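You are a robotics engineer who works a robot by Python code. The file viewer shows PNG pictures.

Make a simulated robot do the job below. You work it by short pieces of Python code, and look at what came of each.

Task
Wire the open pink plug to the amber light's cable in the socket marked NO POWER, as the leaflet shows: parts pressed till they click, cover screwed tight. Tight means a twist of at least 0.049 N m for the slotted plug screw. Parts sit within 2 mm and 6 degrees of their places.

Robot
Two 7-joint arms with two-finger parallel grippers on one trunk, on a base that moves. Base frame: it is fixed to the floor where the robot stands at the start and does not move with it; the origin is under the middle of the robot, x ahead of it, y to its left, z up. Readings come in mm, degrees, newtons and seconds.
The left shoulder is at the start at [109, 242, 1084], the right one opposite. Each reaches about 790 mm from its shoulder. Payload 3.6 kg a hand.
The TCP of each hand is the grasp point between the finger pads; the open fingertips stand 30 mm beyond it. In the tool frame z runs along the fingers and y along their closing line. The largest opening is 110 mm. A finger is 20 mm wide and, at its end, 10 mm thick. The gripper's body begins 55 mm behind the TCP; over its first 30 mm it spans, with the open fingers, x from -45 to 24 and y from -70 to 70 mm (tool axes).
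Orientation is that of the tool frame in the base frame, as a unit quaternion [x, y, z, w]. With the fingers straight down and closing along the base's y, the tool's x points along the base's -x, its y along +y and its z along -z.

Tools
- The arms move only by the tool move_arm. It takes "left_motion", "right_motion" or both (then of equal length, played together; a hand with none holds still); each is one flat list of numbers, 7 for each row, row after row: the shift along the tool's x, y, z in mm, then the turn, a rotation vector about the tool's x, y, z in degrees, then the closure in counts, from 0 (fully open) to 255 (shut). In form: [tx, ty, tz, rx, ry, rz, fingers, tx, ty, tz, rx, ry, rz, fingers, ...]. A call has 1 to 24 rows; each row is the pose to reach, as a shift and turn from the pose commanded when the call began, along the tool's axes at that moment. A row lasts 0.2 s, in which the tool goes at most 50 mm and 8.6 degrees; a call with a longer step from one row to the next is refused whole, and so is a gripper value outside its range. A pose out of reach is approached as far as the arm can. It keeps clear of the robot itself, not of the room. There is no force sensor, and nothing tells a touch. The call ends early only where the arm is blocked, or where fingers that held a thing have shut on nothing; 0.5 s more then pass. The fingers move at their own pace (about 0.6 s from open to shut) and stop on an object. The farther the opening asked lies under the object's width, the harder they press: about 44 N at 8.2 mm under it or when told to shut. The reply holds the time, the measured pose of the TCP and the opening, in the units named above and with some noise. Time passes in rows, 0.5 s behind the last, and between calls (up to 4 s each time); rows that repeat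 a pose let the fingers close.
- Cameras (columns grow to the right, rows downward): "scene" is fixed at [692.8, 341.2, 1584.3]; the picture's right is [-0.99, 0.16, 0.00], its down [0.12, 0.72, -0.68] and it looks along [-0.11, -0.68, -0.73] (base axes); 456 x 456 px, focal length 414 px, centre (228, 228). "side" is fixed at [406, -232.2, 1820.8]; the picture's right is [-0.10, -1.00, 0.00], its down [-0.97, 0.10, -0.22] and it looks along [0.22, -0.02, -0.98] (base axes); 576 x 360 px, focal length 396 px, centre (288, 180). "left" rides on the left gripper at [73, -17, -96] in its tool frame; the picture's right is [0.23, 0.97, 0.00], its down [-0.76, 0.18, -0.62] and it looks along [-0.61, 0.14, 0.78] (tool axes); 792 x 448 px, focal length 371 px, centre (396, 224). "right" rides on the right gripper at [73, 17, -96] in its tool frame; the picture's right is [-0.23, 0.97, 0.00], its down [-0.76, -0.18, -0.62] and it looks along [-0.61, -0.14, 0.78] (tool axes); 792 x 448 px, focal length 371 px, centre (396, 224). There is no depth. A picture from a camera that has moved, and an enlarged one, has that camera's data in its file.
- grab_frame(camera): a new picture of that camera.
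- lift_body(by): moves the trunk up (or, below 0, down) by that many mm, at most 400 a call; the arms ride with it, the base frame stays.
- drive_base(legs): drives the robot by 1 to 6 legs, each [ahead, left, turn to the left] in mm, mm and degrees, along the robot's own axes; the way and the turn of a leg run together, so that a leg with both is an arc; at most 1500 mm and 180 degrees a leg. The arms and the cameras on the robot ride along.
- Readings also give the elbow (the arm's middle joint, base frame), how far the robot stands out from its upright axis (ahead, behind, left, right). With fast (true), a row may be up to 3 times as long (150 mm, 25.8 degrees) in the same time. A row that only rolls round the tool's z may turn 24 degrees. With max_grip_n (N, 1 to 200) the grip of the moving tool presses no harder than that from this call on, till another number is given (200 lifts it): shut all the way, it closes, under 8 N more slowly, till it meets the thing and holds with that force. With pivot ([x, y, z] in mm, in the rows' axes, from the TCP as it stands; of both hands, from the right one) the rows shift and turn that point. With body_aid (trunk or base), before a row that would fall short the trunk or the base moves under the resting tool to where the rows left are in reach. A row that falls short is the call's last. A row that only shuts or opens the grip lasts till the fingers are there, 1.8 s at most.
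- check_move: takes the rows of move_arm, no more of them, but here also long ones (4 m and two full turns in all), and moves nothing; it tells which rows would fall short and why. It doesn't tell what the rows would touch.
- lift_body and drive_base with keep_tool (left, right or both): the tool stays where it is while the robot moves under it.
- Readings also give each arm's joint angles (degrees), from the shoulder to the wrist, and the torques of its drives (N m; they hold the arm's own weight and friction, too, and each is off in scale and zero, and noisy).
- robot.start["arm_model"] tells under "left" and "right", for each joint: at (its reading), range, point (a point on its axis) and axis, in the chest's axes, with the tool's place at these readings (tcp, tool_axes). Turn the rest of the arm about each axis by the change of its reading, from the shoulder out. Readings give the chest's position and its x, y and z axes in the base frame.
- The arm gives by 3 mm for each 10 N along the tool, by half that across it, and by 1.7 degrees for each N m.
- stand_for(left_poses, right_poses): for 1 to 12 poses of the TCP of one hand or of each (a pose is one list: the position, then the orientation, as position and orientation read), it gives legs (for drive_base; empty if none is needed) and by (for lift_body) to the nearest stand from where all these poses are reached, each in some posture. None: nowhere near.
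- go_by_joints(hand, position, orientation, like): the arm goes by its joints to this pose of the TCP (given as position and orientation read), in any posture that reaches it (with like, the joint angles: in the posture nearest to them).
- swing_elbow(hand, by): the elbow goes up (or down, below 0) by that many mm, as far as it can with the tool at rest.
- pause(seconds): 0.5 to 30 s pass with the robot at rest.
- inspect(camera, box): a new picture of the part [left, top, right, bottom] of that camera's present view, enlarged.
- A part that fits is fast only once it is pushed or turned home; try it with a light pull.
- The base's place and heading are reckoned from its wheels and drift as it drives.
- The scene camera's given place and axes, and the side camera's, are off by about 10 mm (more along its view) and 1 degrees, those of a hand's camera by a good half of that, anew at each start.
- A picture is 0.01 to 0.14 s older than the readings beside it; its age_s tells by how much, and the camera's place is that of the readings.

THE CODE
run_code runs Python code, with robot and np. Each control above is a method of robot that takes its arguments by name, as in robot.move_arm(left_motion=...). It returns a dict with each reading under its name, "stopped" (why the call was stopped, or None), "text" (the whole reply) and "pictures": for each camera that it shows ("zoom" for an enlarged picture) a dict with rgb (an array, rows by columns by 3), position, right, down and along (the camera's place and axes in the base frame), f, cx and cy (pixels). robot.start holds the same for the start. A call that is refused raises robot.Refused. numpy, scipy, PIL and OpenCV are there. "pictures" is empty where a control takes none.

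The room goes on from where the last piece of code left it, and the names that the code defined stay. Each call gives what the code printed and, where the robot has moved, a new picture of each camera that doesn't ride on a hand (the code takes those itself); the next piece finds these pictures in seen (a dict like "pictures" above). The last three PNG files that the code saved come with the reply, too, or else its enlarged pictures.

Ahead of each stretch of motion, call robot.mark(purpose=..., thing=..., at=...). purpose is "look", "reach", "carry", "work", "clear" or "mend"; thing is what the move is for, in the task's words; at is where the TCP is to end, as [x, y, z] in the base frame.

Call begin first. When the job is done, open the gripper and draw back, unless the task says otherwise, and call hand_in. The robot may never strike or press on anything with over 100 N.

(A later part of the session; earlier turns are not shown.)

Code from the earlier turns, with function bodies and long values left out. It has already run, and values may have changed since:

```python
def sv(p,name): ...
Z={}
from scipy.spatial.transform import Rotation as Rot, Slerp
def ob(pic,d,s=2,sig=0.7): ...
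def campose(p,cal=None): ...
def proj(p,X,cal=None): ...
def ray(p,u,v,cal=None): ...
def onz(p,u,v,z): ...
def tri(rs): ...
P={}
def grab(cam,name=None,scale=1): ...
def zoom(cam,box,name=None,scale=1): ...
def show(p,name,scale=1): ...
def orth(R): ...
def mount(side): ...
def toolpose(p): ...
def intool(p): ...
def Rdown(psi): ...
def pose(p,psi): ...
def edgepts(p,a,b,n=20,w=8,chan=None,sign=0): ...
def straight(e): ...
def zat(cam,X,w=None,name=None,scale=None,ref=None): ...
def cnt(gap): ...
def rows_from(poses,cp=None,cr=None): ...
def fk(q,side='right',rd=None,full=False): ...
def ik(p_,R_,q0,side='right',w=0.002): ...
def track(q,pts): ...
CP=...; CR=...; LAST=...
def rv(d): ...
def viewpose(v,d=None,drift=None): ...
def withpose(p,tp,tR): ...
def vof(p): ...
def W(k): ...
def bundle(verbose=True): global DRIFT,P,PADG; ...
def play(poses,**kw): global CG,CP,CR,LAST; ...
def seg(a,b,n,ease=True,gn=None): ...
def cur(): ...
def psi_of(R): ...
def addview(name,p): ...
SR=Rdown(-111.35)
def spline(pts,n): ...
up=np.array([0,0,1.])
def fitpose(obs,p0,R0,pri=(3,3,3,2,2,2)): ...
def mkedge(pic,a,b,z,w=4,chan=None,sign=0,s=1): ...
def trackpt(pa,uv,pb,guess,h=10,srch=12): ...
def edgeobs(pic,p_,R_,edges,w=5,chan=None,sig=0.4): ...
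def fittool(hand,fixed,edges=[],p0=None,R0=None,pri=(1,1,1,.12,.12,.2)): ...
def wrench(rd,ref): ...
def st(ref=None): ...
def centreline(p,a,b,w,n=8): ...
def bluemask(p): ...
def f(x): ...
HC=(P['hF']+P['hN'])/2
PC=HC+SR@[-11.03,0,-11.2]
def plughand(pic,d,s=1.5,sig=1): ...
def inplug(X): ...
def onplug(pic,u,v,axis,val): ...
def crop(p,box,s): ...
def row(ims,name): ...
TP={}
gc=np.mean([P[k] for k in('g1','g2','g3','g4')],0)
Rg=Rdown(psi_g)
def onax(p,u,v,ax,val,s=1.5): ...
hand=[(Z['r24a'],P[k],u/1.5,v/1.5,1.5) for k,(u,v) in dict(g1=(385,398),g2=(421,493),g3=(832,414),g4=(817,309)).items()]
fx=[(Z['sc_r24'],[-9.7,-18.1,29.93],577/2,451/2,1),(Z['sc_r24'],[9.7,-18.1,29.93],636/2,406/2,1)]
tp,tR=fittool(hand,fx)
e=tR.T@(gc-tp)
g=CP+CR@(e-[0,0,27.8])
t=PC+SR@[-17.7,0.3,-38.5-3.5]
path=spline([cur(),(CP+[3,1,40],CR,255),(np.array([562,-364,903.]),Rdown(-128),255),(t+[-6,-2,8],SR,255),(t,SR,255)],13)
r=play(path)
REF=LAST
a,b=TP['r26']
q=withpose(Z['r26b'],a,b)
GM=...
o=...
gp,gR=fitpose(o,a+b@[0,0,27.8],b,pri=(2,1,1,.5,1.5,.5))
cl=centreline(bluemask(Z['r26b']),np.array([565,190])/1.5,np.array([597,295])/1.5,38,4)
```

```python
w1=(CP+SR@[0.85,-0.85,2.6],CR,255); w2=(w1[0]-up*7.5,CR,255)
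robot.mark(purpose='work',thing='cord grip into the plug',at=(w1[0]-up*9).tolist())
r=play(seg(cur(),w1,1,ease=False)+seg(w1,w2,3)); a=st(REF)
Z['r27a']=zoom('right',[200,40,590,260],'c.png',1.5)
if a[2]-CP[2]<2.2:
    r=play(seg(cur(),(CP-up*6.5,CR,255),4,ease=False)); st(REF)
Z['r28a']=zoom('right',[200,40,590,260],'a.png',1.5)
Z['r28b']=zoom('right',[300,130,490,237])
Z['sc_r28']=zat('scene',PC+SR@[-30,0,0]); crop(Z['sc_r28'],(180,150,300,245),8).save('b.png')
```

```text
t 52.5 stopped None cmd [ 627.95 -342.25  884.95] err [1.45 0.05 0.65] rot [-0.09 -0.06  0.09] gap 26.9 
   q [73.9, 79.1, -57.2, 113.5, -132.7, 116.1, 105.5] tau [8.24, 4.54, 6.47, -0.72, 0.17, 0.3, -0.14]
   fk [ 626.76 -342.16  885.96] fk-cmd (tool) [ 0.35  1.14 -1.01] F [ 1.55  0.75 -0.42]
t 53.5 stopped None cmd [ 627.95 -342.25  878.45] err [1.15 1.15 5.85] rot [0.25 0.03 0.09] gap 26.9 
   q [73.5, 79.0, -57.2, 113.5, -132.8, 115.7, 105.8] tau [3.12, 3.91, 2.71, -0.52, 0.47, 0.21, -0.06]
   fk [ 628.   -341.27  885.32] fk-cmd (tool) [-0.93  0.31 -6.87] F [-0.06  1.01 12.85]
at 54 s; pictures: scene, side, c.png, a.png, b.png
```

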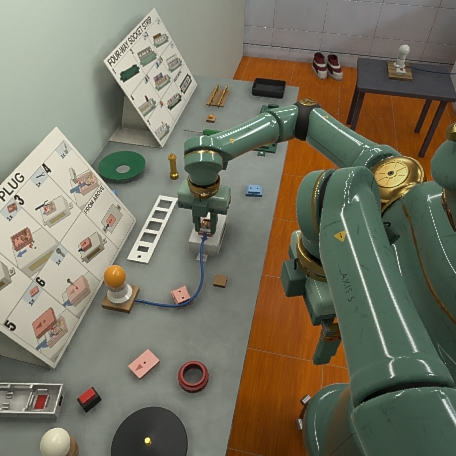

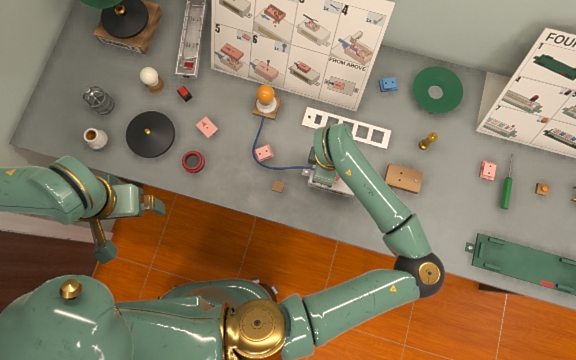

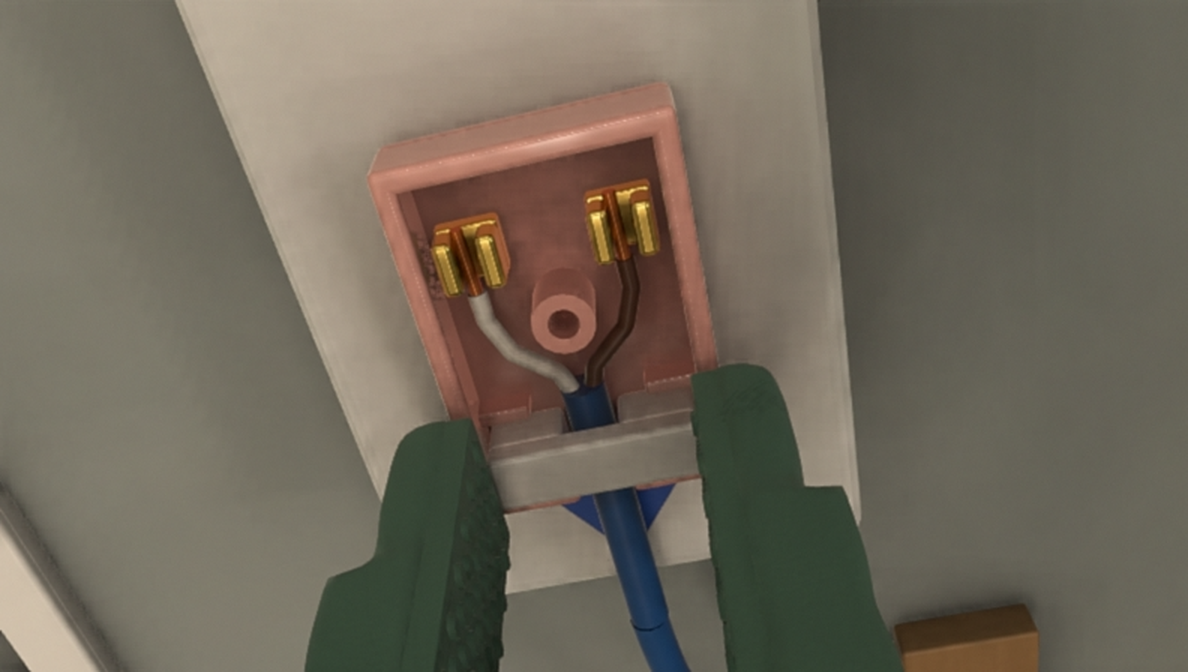

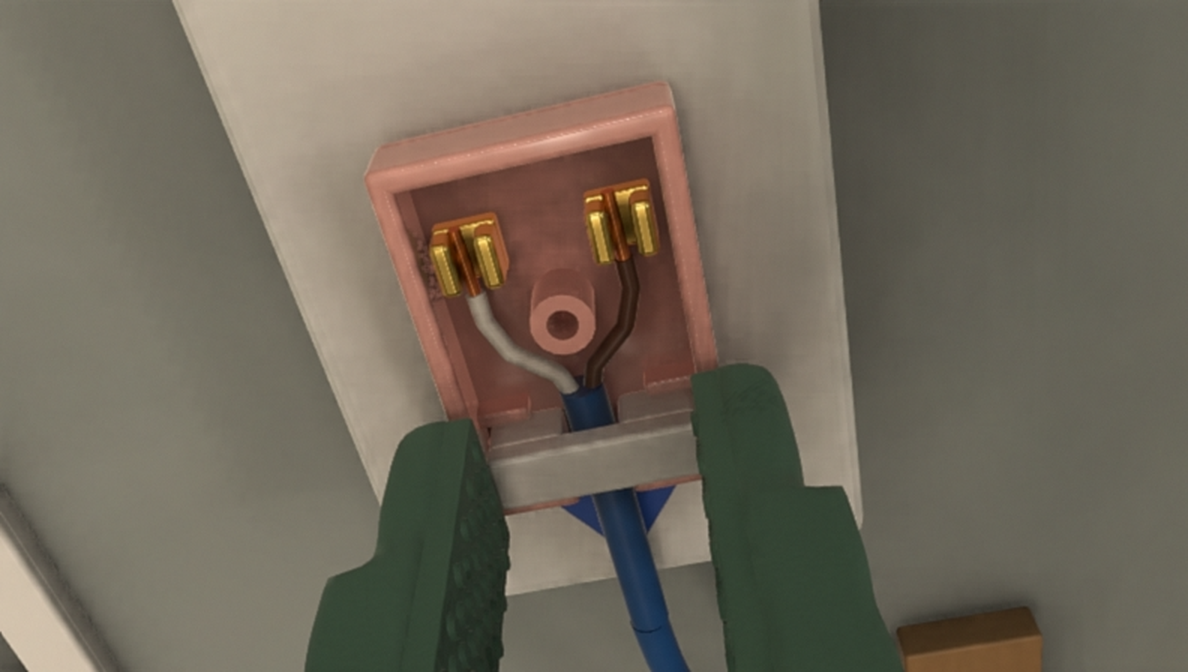

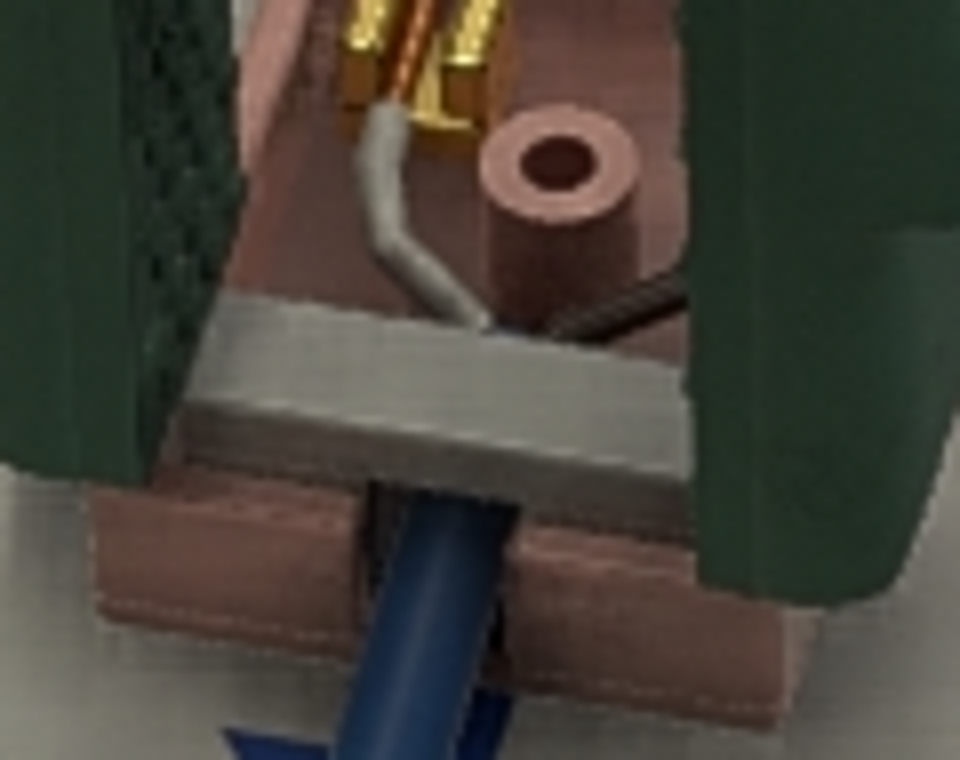

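```python
TP['r28']=fittool(plughand(Z['r28a'],dict(p1=(363,178),p2=(677,103),boss=(562,324.5))),[(Z['sc_r28'],[-9.7,14.15,29.93],180+697/8,150+590/8,1),(Z['sc_r28'],[-9.7,-14.15,29.93],180+140/8,150+488/8,1)])
a,b=TP['r28']; print(inplug(a),np.degrees(Rot.from_matrix(SR.T@b).as_rotvec()))
q=withpose(Z['r28b'],a,b)
for uv in [(395,390),(413,475),(780,230)]: print(trackpt(Z['r26b'],np.array(uv)/1.5,Z['r28b'],np.array(uv)/1.5,8,5)[0]-np.array(uv)/1.5)
o=[(q,GM[k],u/1.5,v/1.5,1.5) for k,(u,v) in dict(g1=(376,389),g2=(413,484)).items()]+[(Z['sc_r28'],GM[k],180+u/8,150+v/8,.7) for k,(u,v) in dict(g1=(220,288),g2=(183,398)).items()]
gp,gR=fitpose(o,a+b@[-.5,0.1,28.3],b,pri=(2,1,1,.3,.3,.3)); print('top',inplug(gp),'bottom',inplug(gp+gR@[0,0,10.7]),'in tool',b.T@(gp-a))
show(Z['r28b'],'a.png',1.5)
p=zoom('side',[205,40,265,77]); crop(p,(60,40,330,260),4).save('b.png')
crop(Z['sc_r6'],(155,260,260,320),10).save('c.png')
```

```text
tool d (vs fk) [ 0.75  0.08  0.83 -0.01  0.01  0.07] res [-0.4 -1.  -0.1  1.7  0.3 -0.3 -0.8 -0.7  0.2  0.4]
[-17.03  -0.16 -31.44] [ 0.05 -0.    0.13]
[-0.08  1.43]
[-0.2  -6.44]
[5.53 0.67]
fit d [-0.05  0.19  0.02 -0.    0.02 -0.09] res [ 1.2  -0.25 -0.83  0.11 -0.28 -0.03 -0.55 -0.25]
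top [-17.58   0.1   -3.13] bottom [-17.58   0.09   7.57] in tool [-0.55  0.29 28.32]
at 54 s; pictures: a.png, b.png, c.png
```

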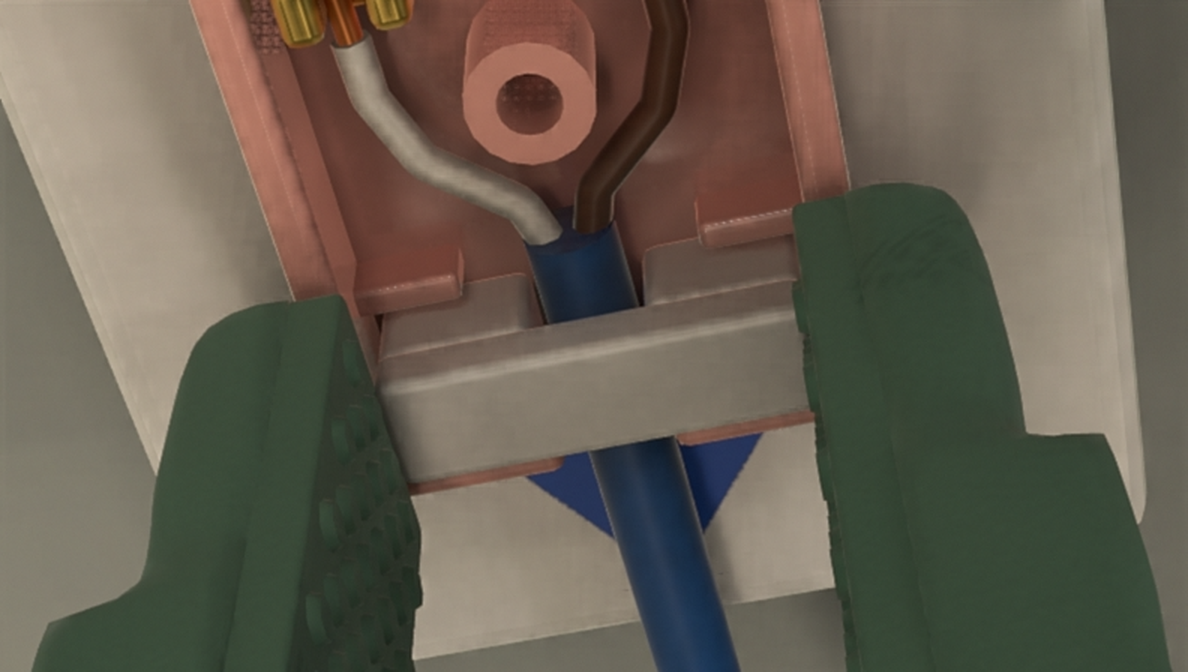

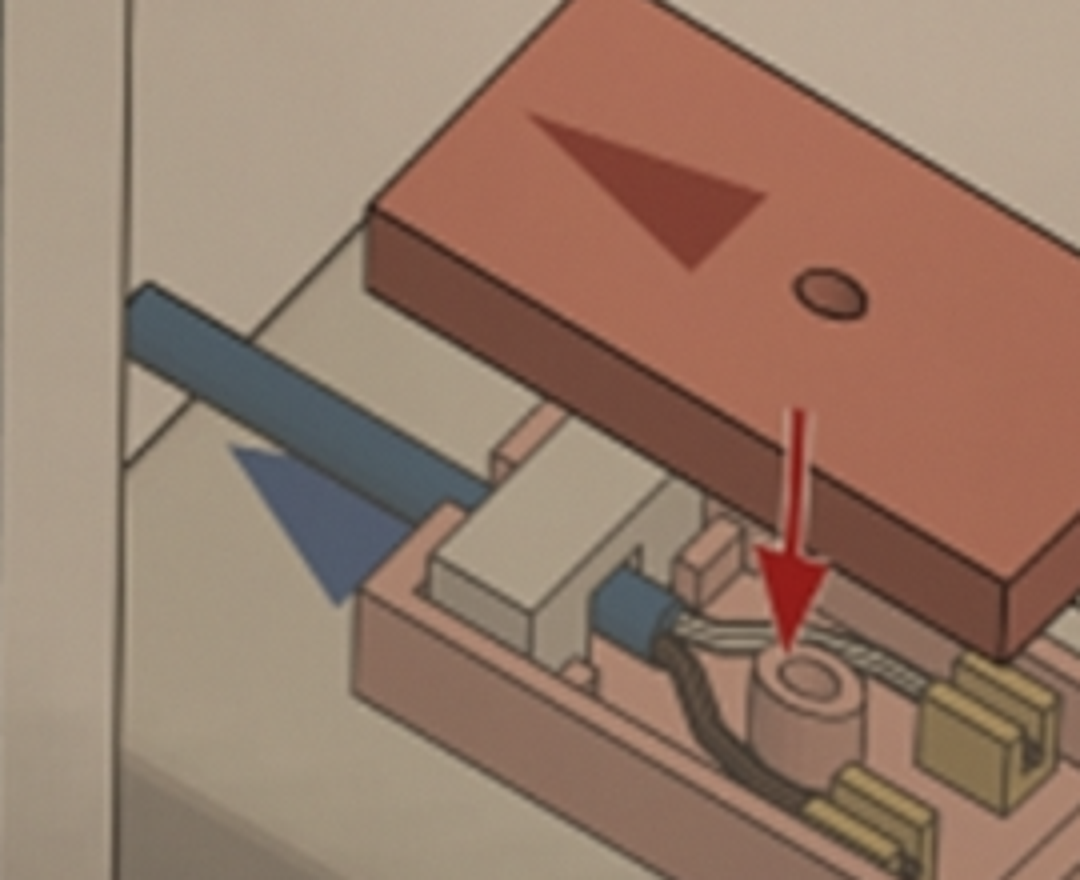

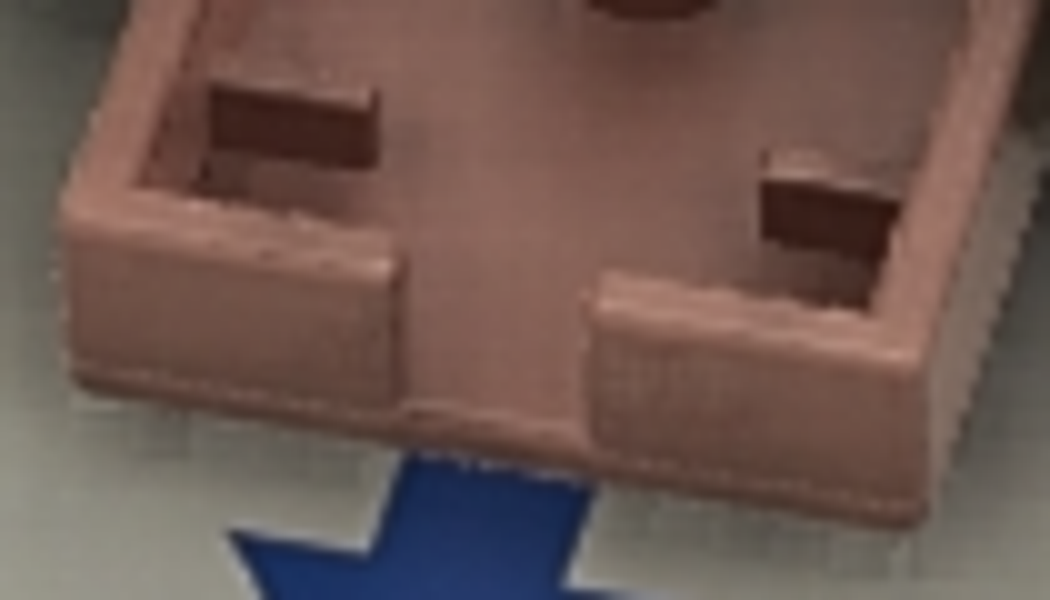

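```python
r=play(seg(cur(),(np.array([CP[0],CP[1],885.9]),CR,255),3)); st(REF)
Z['r29a']=zoom('right',[200,40,590,260],'a.png',1.5)
Z['sc_r29']=zat('scene',PC+SR@[-30,0,0]); crop(Z['sc_r29'],(180,150,300,245),8).save('b.png')
uv=np.array([562,324.5])/1.5
print([trackpt(Z['r28a'],uv,Z[k],uv,16)[0]-uv for k in('r27a','r29a')])
for uv in [(276,236),(207,195),(240,205),(282,78)]: print(uv,trackpt(Z['sc_r28'],uv,Z['sc_r29'],uv,8,5)[0]-uv)
```

```text
t 54.3 stopped None cmd [ 627.95 -342.25  885.9 ] err [ 1.25  1.05 -1.5 ] rot [0.   0.   0.09] gap 26.9 
   q [73.6, 79.2, -57.1, 113.7, -132.6, 115.8, 105.7] tau [8.37, 5.86, 7.64, -0.37, 0.46, 0.38, -0.13]
   fk [ 626.72 -341.91  883.58] fk-cmd (tool) [0.13 1.27 2.32] F [ 0.99  1.66 -3.84]
[array([ 0.7 , -0.53]), array([ 0.07, -0.22])]
(276, 236) [ 0.05 -0.09]
(207, 195) [ 0.   -0.17]
(240, 205) [ 0.9  -0.01]
(282, 78) [-0.36 -1.12]
at 54 s; pictures: scene, side, a.png, b.png
```

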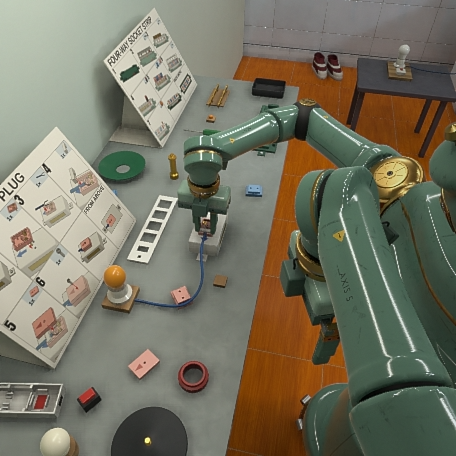

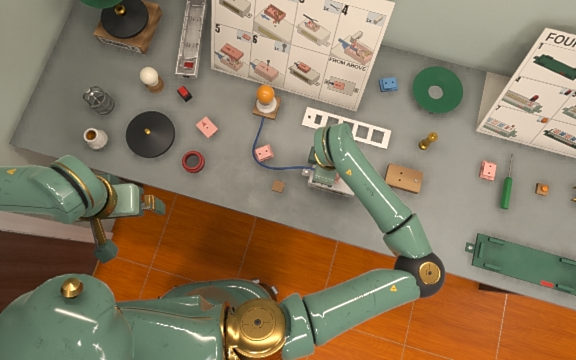

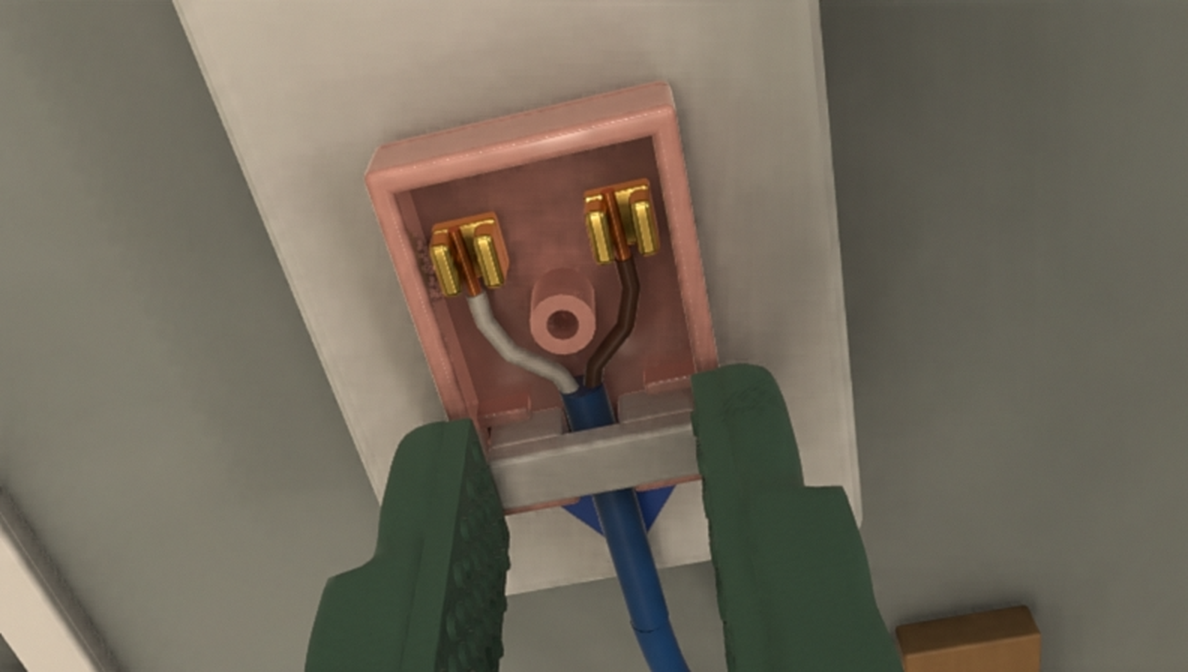

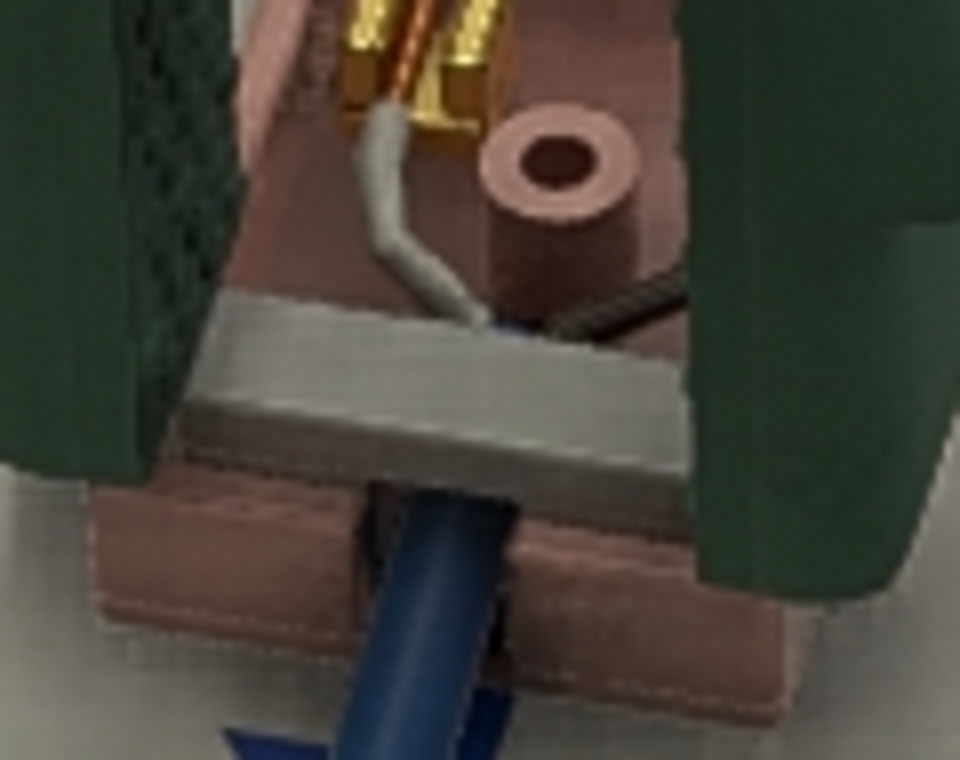

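```python
cc=np.mean([P[k] for k in('c1','c2','c3','c4')],0); d=P['c1']+P['c2']-P['c3']-P['c4']; psi_v=np.degrees(np.arctan2(d[1],d[0])); Rv=Rdown(psi_v); print(cc,psi_v)
CM={k:Rv.T@(P[k]-cc) for k in('c1','c2','c3','c4','ch','ct')}; print(CM)
g=cc+up*24.5
def mkpath(): return spline([(CP,CR,cnt(38)),(CP+up*14+[3,5,0],CR,cnt(40)),(np.array([700,-200,915.]),Rdown(-126),cnt(46)),(np.array([g[0]-10,g[1]-16,878]),Rv,cnt(48)),(g+up*3,Rv,cnt(48))],15)
path=mkpath(); print(np.array([p[0] for p in path]))
c=robot.check_move(right_motion=rows_from(path))['text']; print(c)
assert 'short' not in c
robot.mark(purpose='clear',thing='cord grip',at=(CP+up*14).tolist())
r=play([(CP,CR,cnt(38))]); assert r['right_finger_gap']>31
Z['sc_r30']=zat('scene',PC+SR@[-30,0,0]); crop(Z['sc_r30'],(180,150,300,245),8).save('c.png')
robot.mark(purpose='reach',thing='pink cover',at=g.tolist())
r=play(path); st()
Z['r31']=grab('right'); addview('r31',Z['r31'])
Z['r31a']=zoom('right',[265,105,525,252],'a.png',1.5)
Z['sc_r31']=zat('scene',cc,name='b.png')
```

```text
[787.07 -46.27 810.47] -142.02424422130582
{'c1': array([ 24.87, -17.93,  -0.01]), 'c2': array([24.73, 17.93,  0.07]), 'c3': array([-24.69,  17.88,  -0.11]), 'c4': array([-24.9 , -17.88,   0.05]), 'ch': array([ 2.  , -0.23, -0.25]), 'ct': array([-21.8 ,  -0.12,  -0.86])}
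[[ 628.91 -340.7   894.06]
 [ 631.46 -336.35  900.57]
 [ 637.93 -323.81  904.83]
 [ 649.82 -299.84  908.81]
 [ 665.97 -267.13  912.1 ]
 [ 684.12 -230.81  914.28]
 [ 701.23 -197.69  914.98]
 [ 719.14 -164.58  912.26]
 [ 738.54 -129.57  905.68]
 [ 756.35  -97.97  896.63]
 [ 770.02  -74.17  886.5 ]
 [ 777.93  -60.86  876.43]
 [ 782.75  -52.91  863.99]
 [ 785.82  -47.95  850.27]
 [ 787.07  -46.27  837.97]]
every row is in reach
t 55.0 stopped None cmd [ 627.95 -342.25  885.9 ] err [-0.25  0.75  1.5 ] rot [-0.03 -0.16  0.09] gap 38.0 
   q [73.7, 79.3, -57.0, 113.7, -132.5, 115.9, 105.6] tau [8.54, 4.52, 6.58, -0.94, 0.09, 0.23, -0.19]
t 58.3 stopped None cmd [787.07 -46.27 837.97] err [0.53 0.27 0.23] rot [-0.32 -0.11  0.06] gap 46.9 
   q [87.0, 19.5, -71.0, 73.8, -150.5, 120.2, 151.4] tau [15.99, -0.64, 6.34, 1.22, 0.14, 0.09, -0.1]
   fk [785.74 -45.16 837.33] fk-cmd (tool) [0.36 1.69 0.63] F
at 58 s; pictures: scene, side, c.png, a.png, b.png
```

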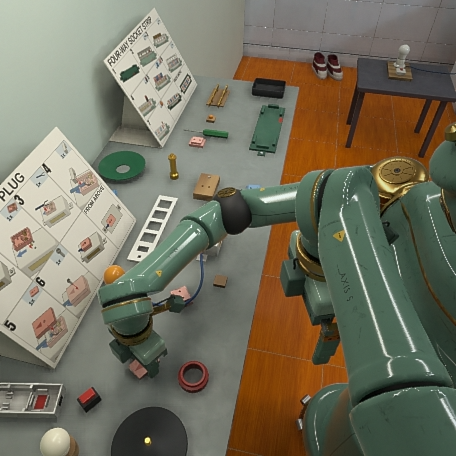

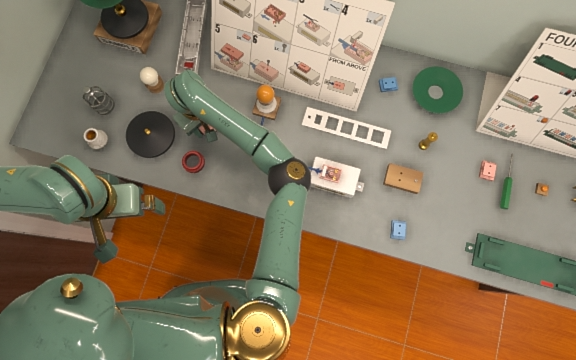

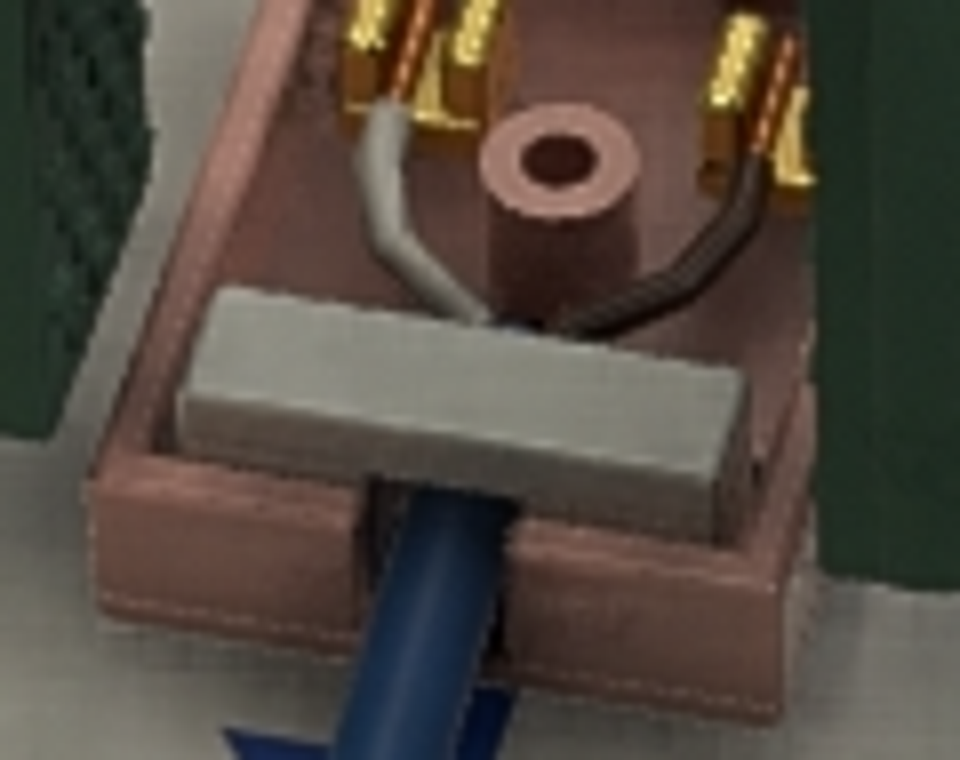

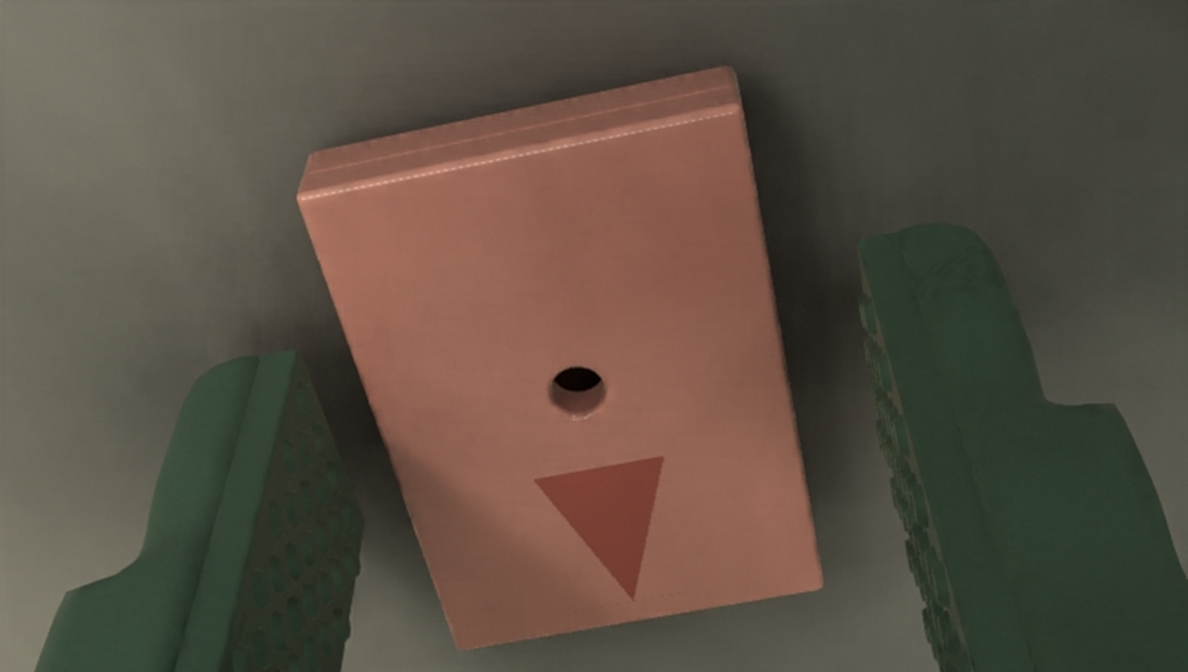

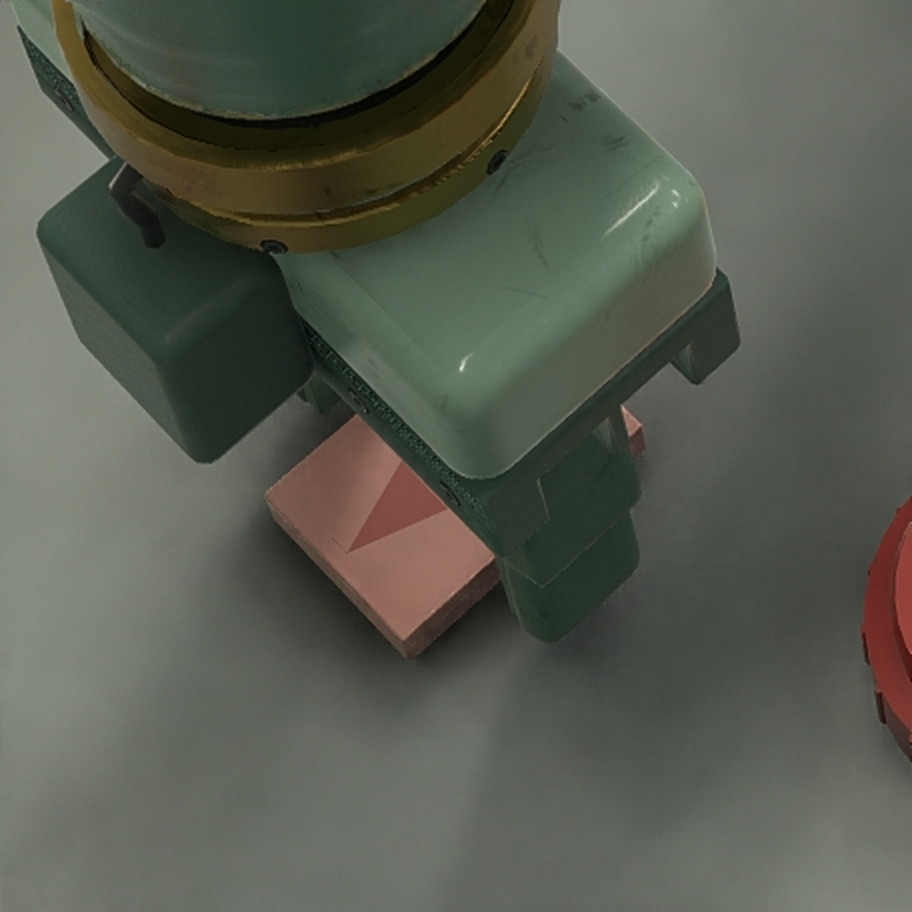

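```python
CM['ch']=np.array([2,-0.1,0]);CM['ct']=np.array([-21.8,-0.1,-.2])
pk=dict(c1=(296,198),c2=(743,104),c3=(823,588),c4=(458,651),ch=(577.5,391),ct=(633,601))
CT=fitpose([(intool(Z['r31a']),CM[k],u/1.5,v/1.5,1) for k,(u,v) in pk.items()],np.array([0,0,27.3]),np.eye(3),pri=(2,2,1,.2,.2,1)); print(CT[0])
for uv in [(310,153),(733,65)]: print(onax(intool(Z['r31a']),*uv,0,CT[0][0]+24.8)-CT[0])
Z['si_r31']=zat('side',HC,name='c.png')
yaw=np.degrees(Rot.from_matrix(CT[1]).as_rotvec())[2]
assert np.abs(CT[0]-[0,0,27.3]).max()<3
g=CP+CR@(CT[0]-[0,0,24.3]); R2=CR@rv([0,0,yaw])
r=play([(g,R2,cnt(40)),(g,R2,cnt(39)),(g,R2,255)],max_grip_n=200); st()
assert 33<r['right_finger_gap']<37
t=PC+SR@[0,0,-24.3-9-7]
robot.mark(purpose='carry',thing='pink cover',at=(t-up*7).tolist())
path=spline([cur(),(CP+[-8,-14,42],CR,255),(np.array([698,-200,915.]),Rdown(-126),255),(t+[5,12,11],SR,255),(t,SR,255)],16)
print(np.array([p[0] for p in path]))
r=play(path); st(); REF=LAST
Z['r32']=grab('right')
Z['r32a']=zoom('right',[265,105,525,252],'a.png',1.5)
Z['sc_r32']=zat('scene',PC+SR@[-30,0,0],name='b.png')
```

```text
fit d [-0.2  -1.22  0.05  0.13  0.03  0.06] res [-0.27 -1.24 -0.51  1.03  0.98  0.78  0.68  0.49 -0.    0.34 -0.64 -1.43]
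[-0.2  -1.22 27.35]
[ 24.8  -17.75   7.86]
[24.8  17.81  7.8 ]
t 59.1 stopped None cmd [787.98 -47.11 834.91] err [-0.78  0.81 -0.61] rot [-0.33 -0.11 -0.01] gap 35.2 
   q [86.8, 19.5, -70.9, 73.4, -150.5, 119.9, 151.2] tau [16.67, -1.63, 6.13, 0.69, 0.25, 0.15, -0.16]
   fk [786.81 -46.5  835.37] fk-cmd (tool) [ 0.54  1.19 -0.46] F 
[[ 787.31  -48.28  847.16]
 [ 785.09  -52.17  860.83]
 [ 781.4   -58.64  873.55]
 [ 775.38  -68.87  883.52]
 [ 763.2   -88.93  893.48]
 [ 745.99 -117.3   902.73]
 [ 726.18 -150.47  910.1 ]
 [ 706.85 -183.95  914.37]
 [ 690.34 -214.46  914.88]
 [ 673.23 -247.88  913.93]
 [ 656.67 -281.32  912.17]
 [ 642.54 -310.57  909.81]
 [ 632.17 -332.66  907.09]
 [ 626.13 -346.14  904.22]
 [ 622.92 -353.63  899.13]
 [ 621.3  -357.74  893.35]]
t 62.7 stopped None cmd [ 621.3  -357.74  893.35] err [-1.    0.74 -0.05] rot [-0.13  0.19 -0.  ] gap 35.2 
   q [85.4, 82.3, -68.9, 113.0, -129.0, 113.9, 104.1] tau [7.81, 2.43, 6.77, -1.01, 0.11, 0.13, -0.11]
   fk [ 621.37 -357.26  893.8 ] fk-cmd (tool) [-0.47  0.11 -0.45] F
at 63 s; pictures: scene, side, c.png, a.png, b.png
```

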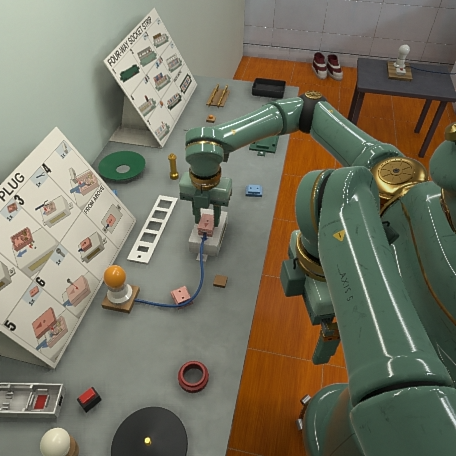

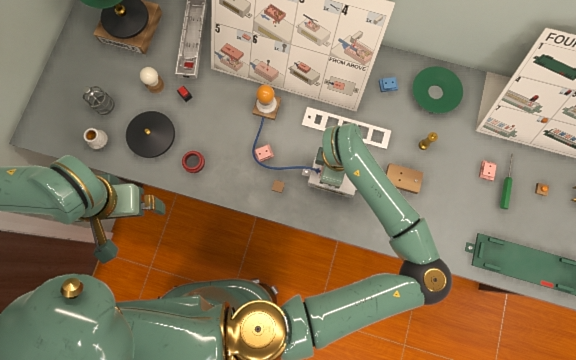

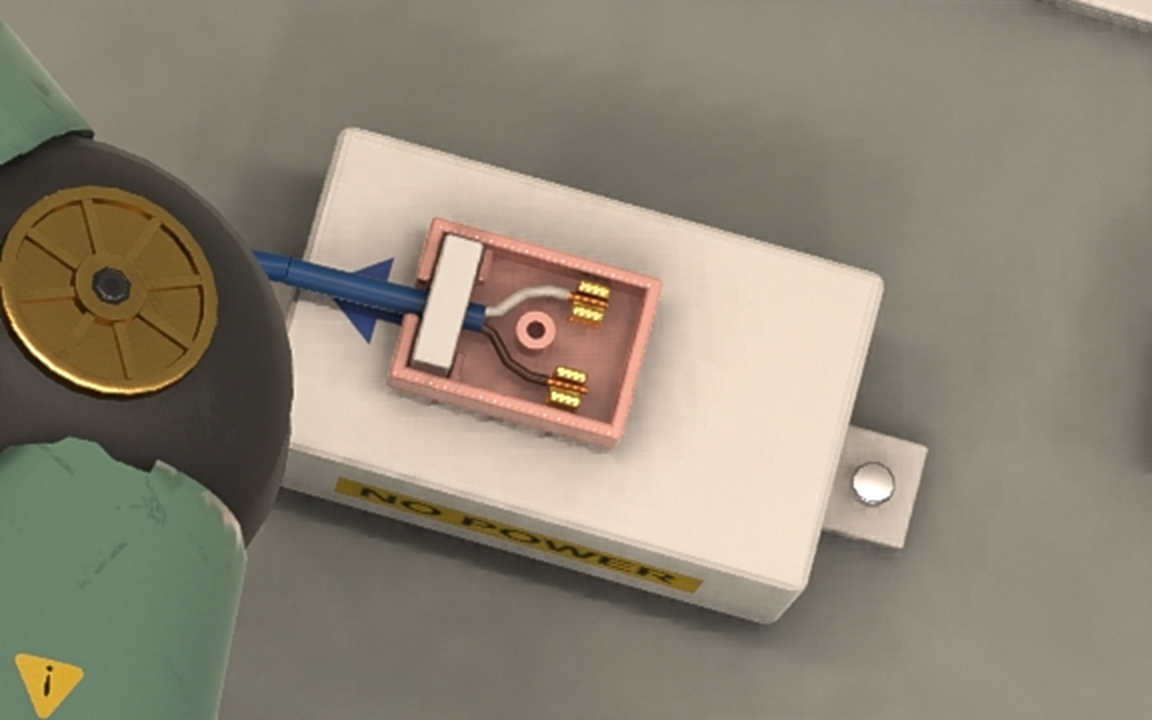

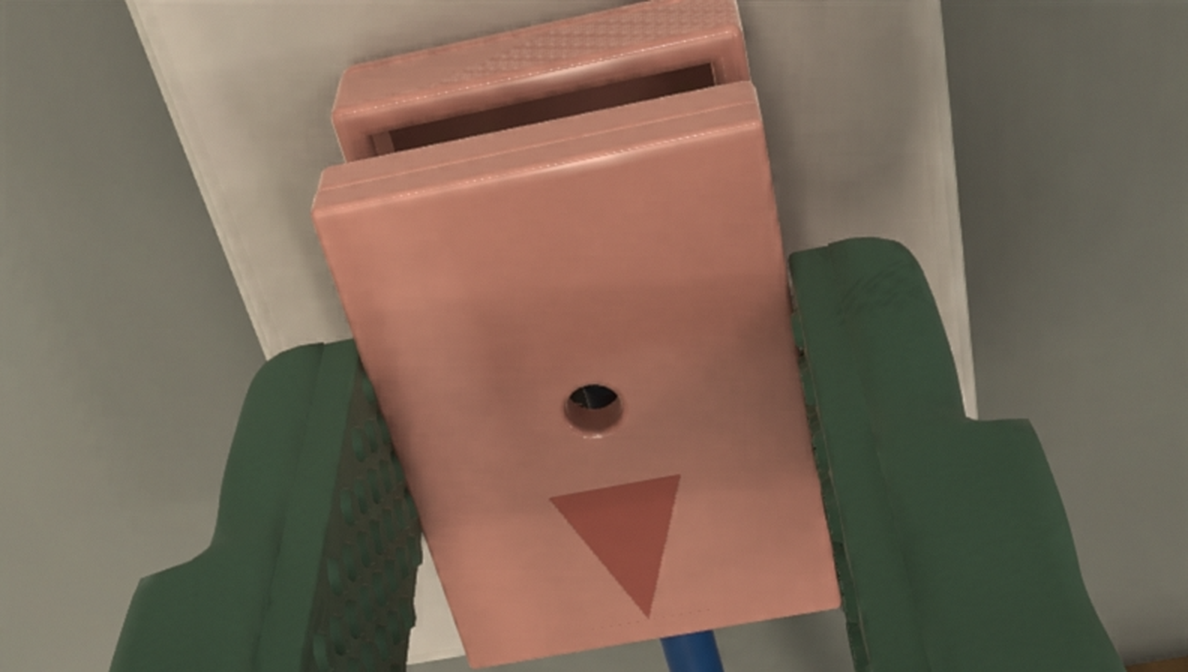

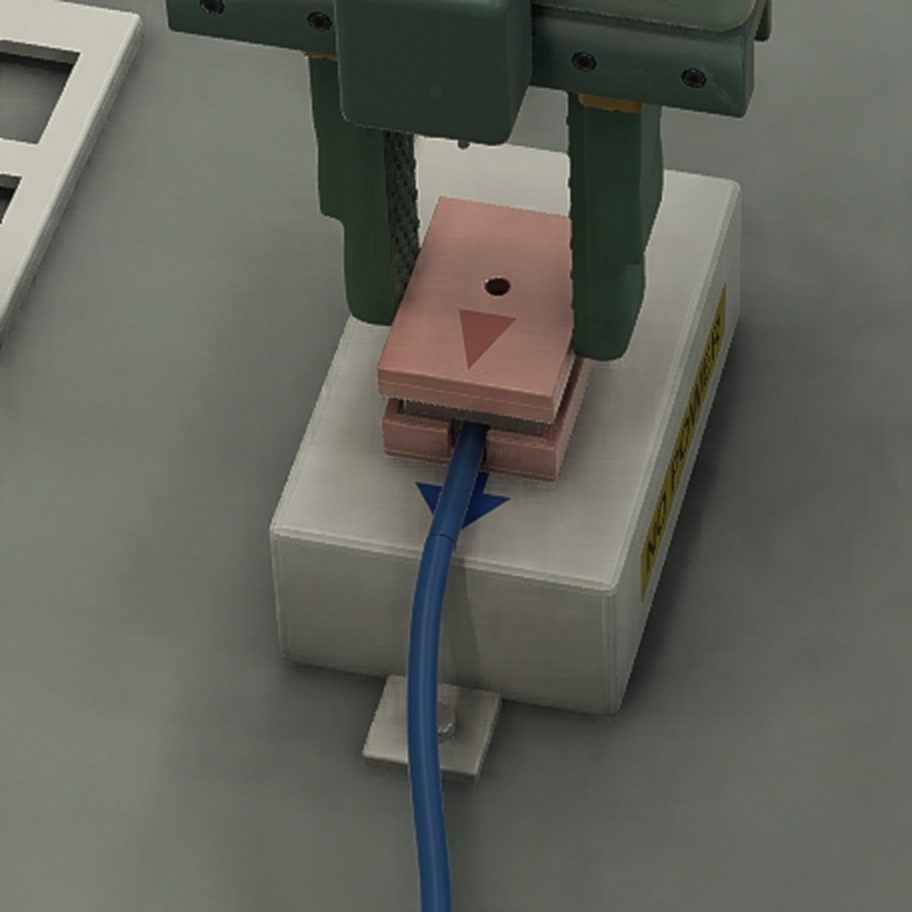

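```python
pk=dict(c1=(310,213),c2=(764,119),c3=(841,607),c4=(471,669),ch=(593.5,409),ct=(649,619))
CT=fitpose([(intool(Z['r32a']),CM[k],u/1.5,v/1.5,1) for k,(u,v) in pk.items()],np.array([0,0,24.3]),np.eye(3),pri=(2,2,1,.2,.2,1)); print(CT[0])
fx=[(Z['sc_r32'],CT[0]+CT[1]@CM[k],u/2,v/2,s) for k,(u,v,s) in dict(ch=(497,286,.4),ct=(470,368,.7),c1=(439,197,.7),c4=(378,371,.7),c3=(555,394,.7)).items()]
a,b=TP['r32']=fittool(plughand(Z['r32a'],dict(p1=(330,117),p2=(741,25))),fx)
for k in CM: print(k,inplug(a+b@(CT[0]+CT[1]@CM[k])))
print(np.degrees(Rot.from_matrix(SR.T@b@CT[1]).as_rotvec()))
```

```text
fit d [-0.53  0.13  0.42  0.08  0.02  0.1 ] res [-0.44 -0.92 -0.29  1.04  0.98  0.46  0.59  0.75  0.29 -0.17 -0.99 -1.16]
[-0.53  0.13 24.72]
tool d (vs fk) [-0.04 -0.05 -0.29 -0.04 -0.   -0.09] res [-2.1 -1.4  0.8  1.9  0.7  0.3 -1.4  0.9  1.  -1.6 -0.6 -3.  -1.5  0.3]
c1 [ 23.83 -17.7  -16.36]
c2 [ 23.7   18.15 -16.26]
c3 [-25.72  18.11 -16.41]
c4 [-25.93 -17.65 -16.26]
ch [  0.97   0.13 -16.32]
ct [-22.83   0.13 -16.51]
[ 0.02  0.04 -0.01]
at 63 s; pictures: none, as the robot has not moved
```

```python
w1=(CP+SR@[1.05,-0.3,3],CR,255); w2=(w1[0]-up*5.0,CR,255)
robot.mark(purpose='work',thing='pink cover onto the plug',at=w2[0].tolist())
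r=play(seg(cur(),w1,1,ease=False)+seg(w1,w2,3)); a=st(REF)
Z['r33a']=zoom('right',[265,105,525,252],'c.png',1.5)
Z['sc_r33']=zat('scene',PC+SR@[-30,0,0])
uv,sc=trackpt(Z['sc_r32'],(248.5,143),Z['sc_r33'],(248.5,158),10); ex=proj(Z['sc_r33'],PC+SR@[2.06,-0.19,-8.2]); print(uv,ex)
if np.linalg.norm(uv-ex)<1.6:
    r=play(seg(cur(),(CP-up*6.0,CR,255),4,ease=False)); st(REF)
Z['r34a']=zoom('right',[265,105,525,252],'a.png',1.5)
Z['sc_r34']=zat('scene',PC+SR@[-30,0,0]); crop(Z['sc_r34'],(170,100,320,250),6).save('b.png')
```

```text
t 63.8 stopped None cmd [ 621.2  -358.83  885.35] err [ 0.8   1.33 -0.15] rot [-0.13  0.19 -0.  ] gap 35.2 
   q [84.2, 82.5, -69.2, 113.0, -128.7, 112.1, 104.9] tau [6.99, 2.71, 6.35, -1.32, 0.1, -0.04, -0.1]
   fk [ 620.42 -358.31  885.52] fk-cmd (tool) [-0.2   0.92 -0.18] F [-0.45 -0.64  2.19]
[249.79 154.19] [249.21 155.18]
t 64.8 stopped None cmd [ 621.2  -358.83  879.35] err [0.6  1.53 5.75] rot [0.09 0.06 0.09] gap 35.2 
   q [83.9, 82.5, -69.1, 113.1, -128.7, 111.6, 105.1] tau [2.26, 1.93, 1.98, -0.76, 0.56, 0.13, -0.09]
   fk [ 621.23 -357.07  885.44] fk-cmd (tool) [-1.65  0.61 -6.09] F [-1.83  0.81 15.8 ]
at 65 s; pictures: scene, side, c.png, a.png, b.png
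```

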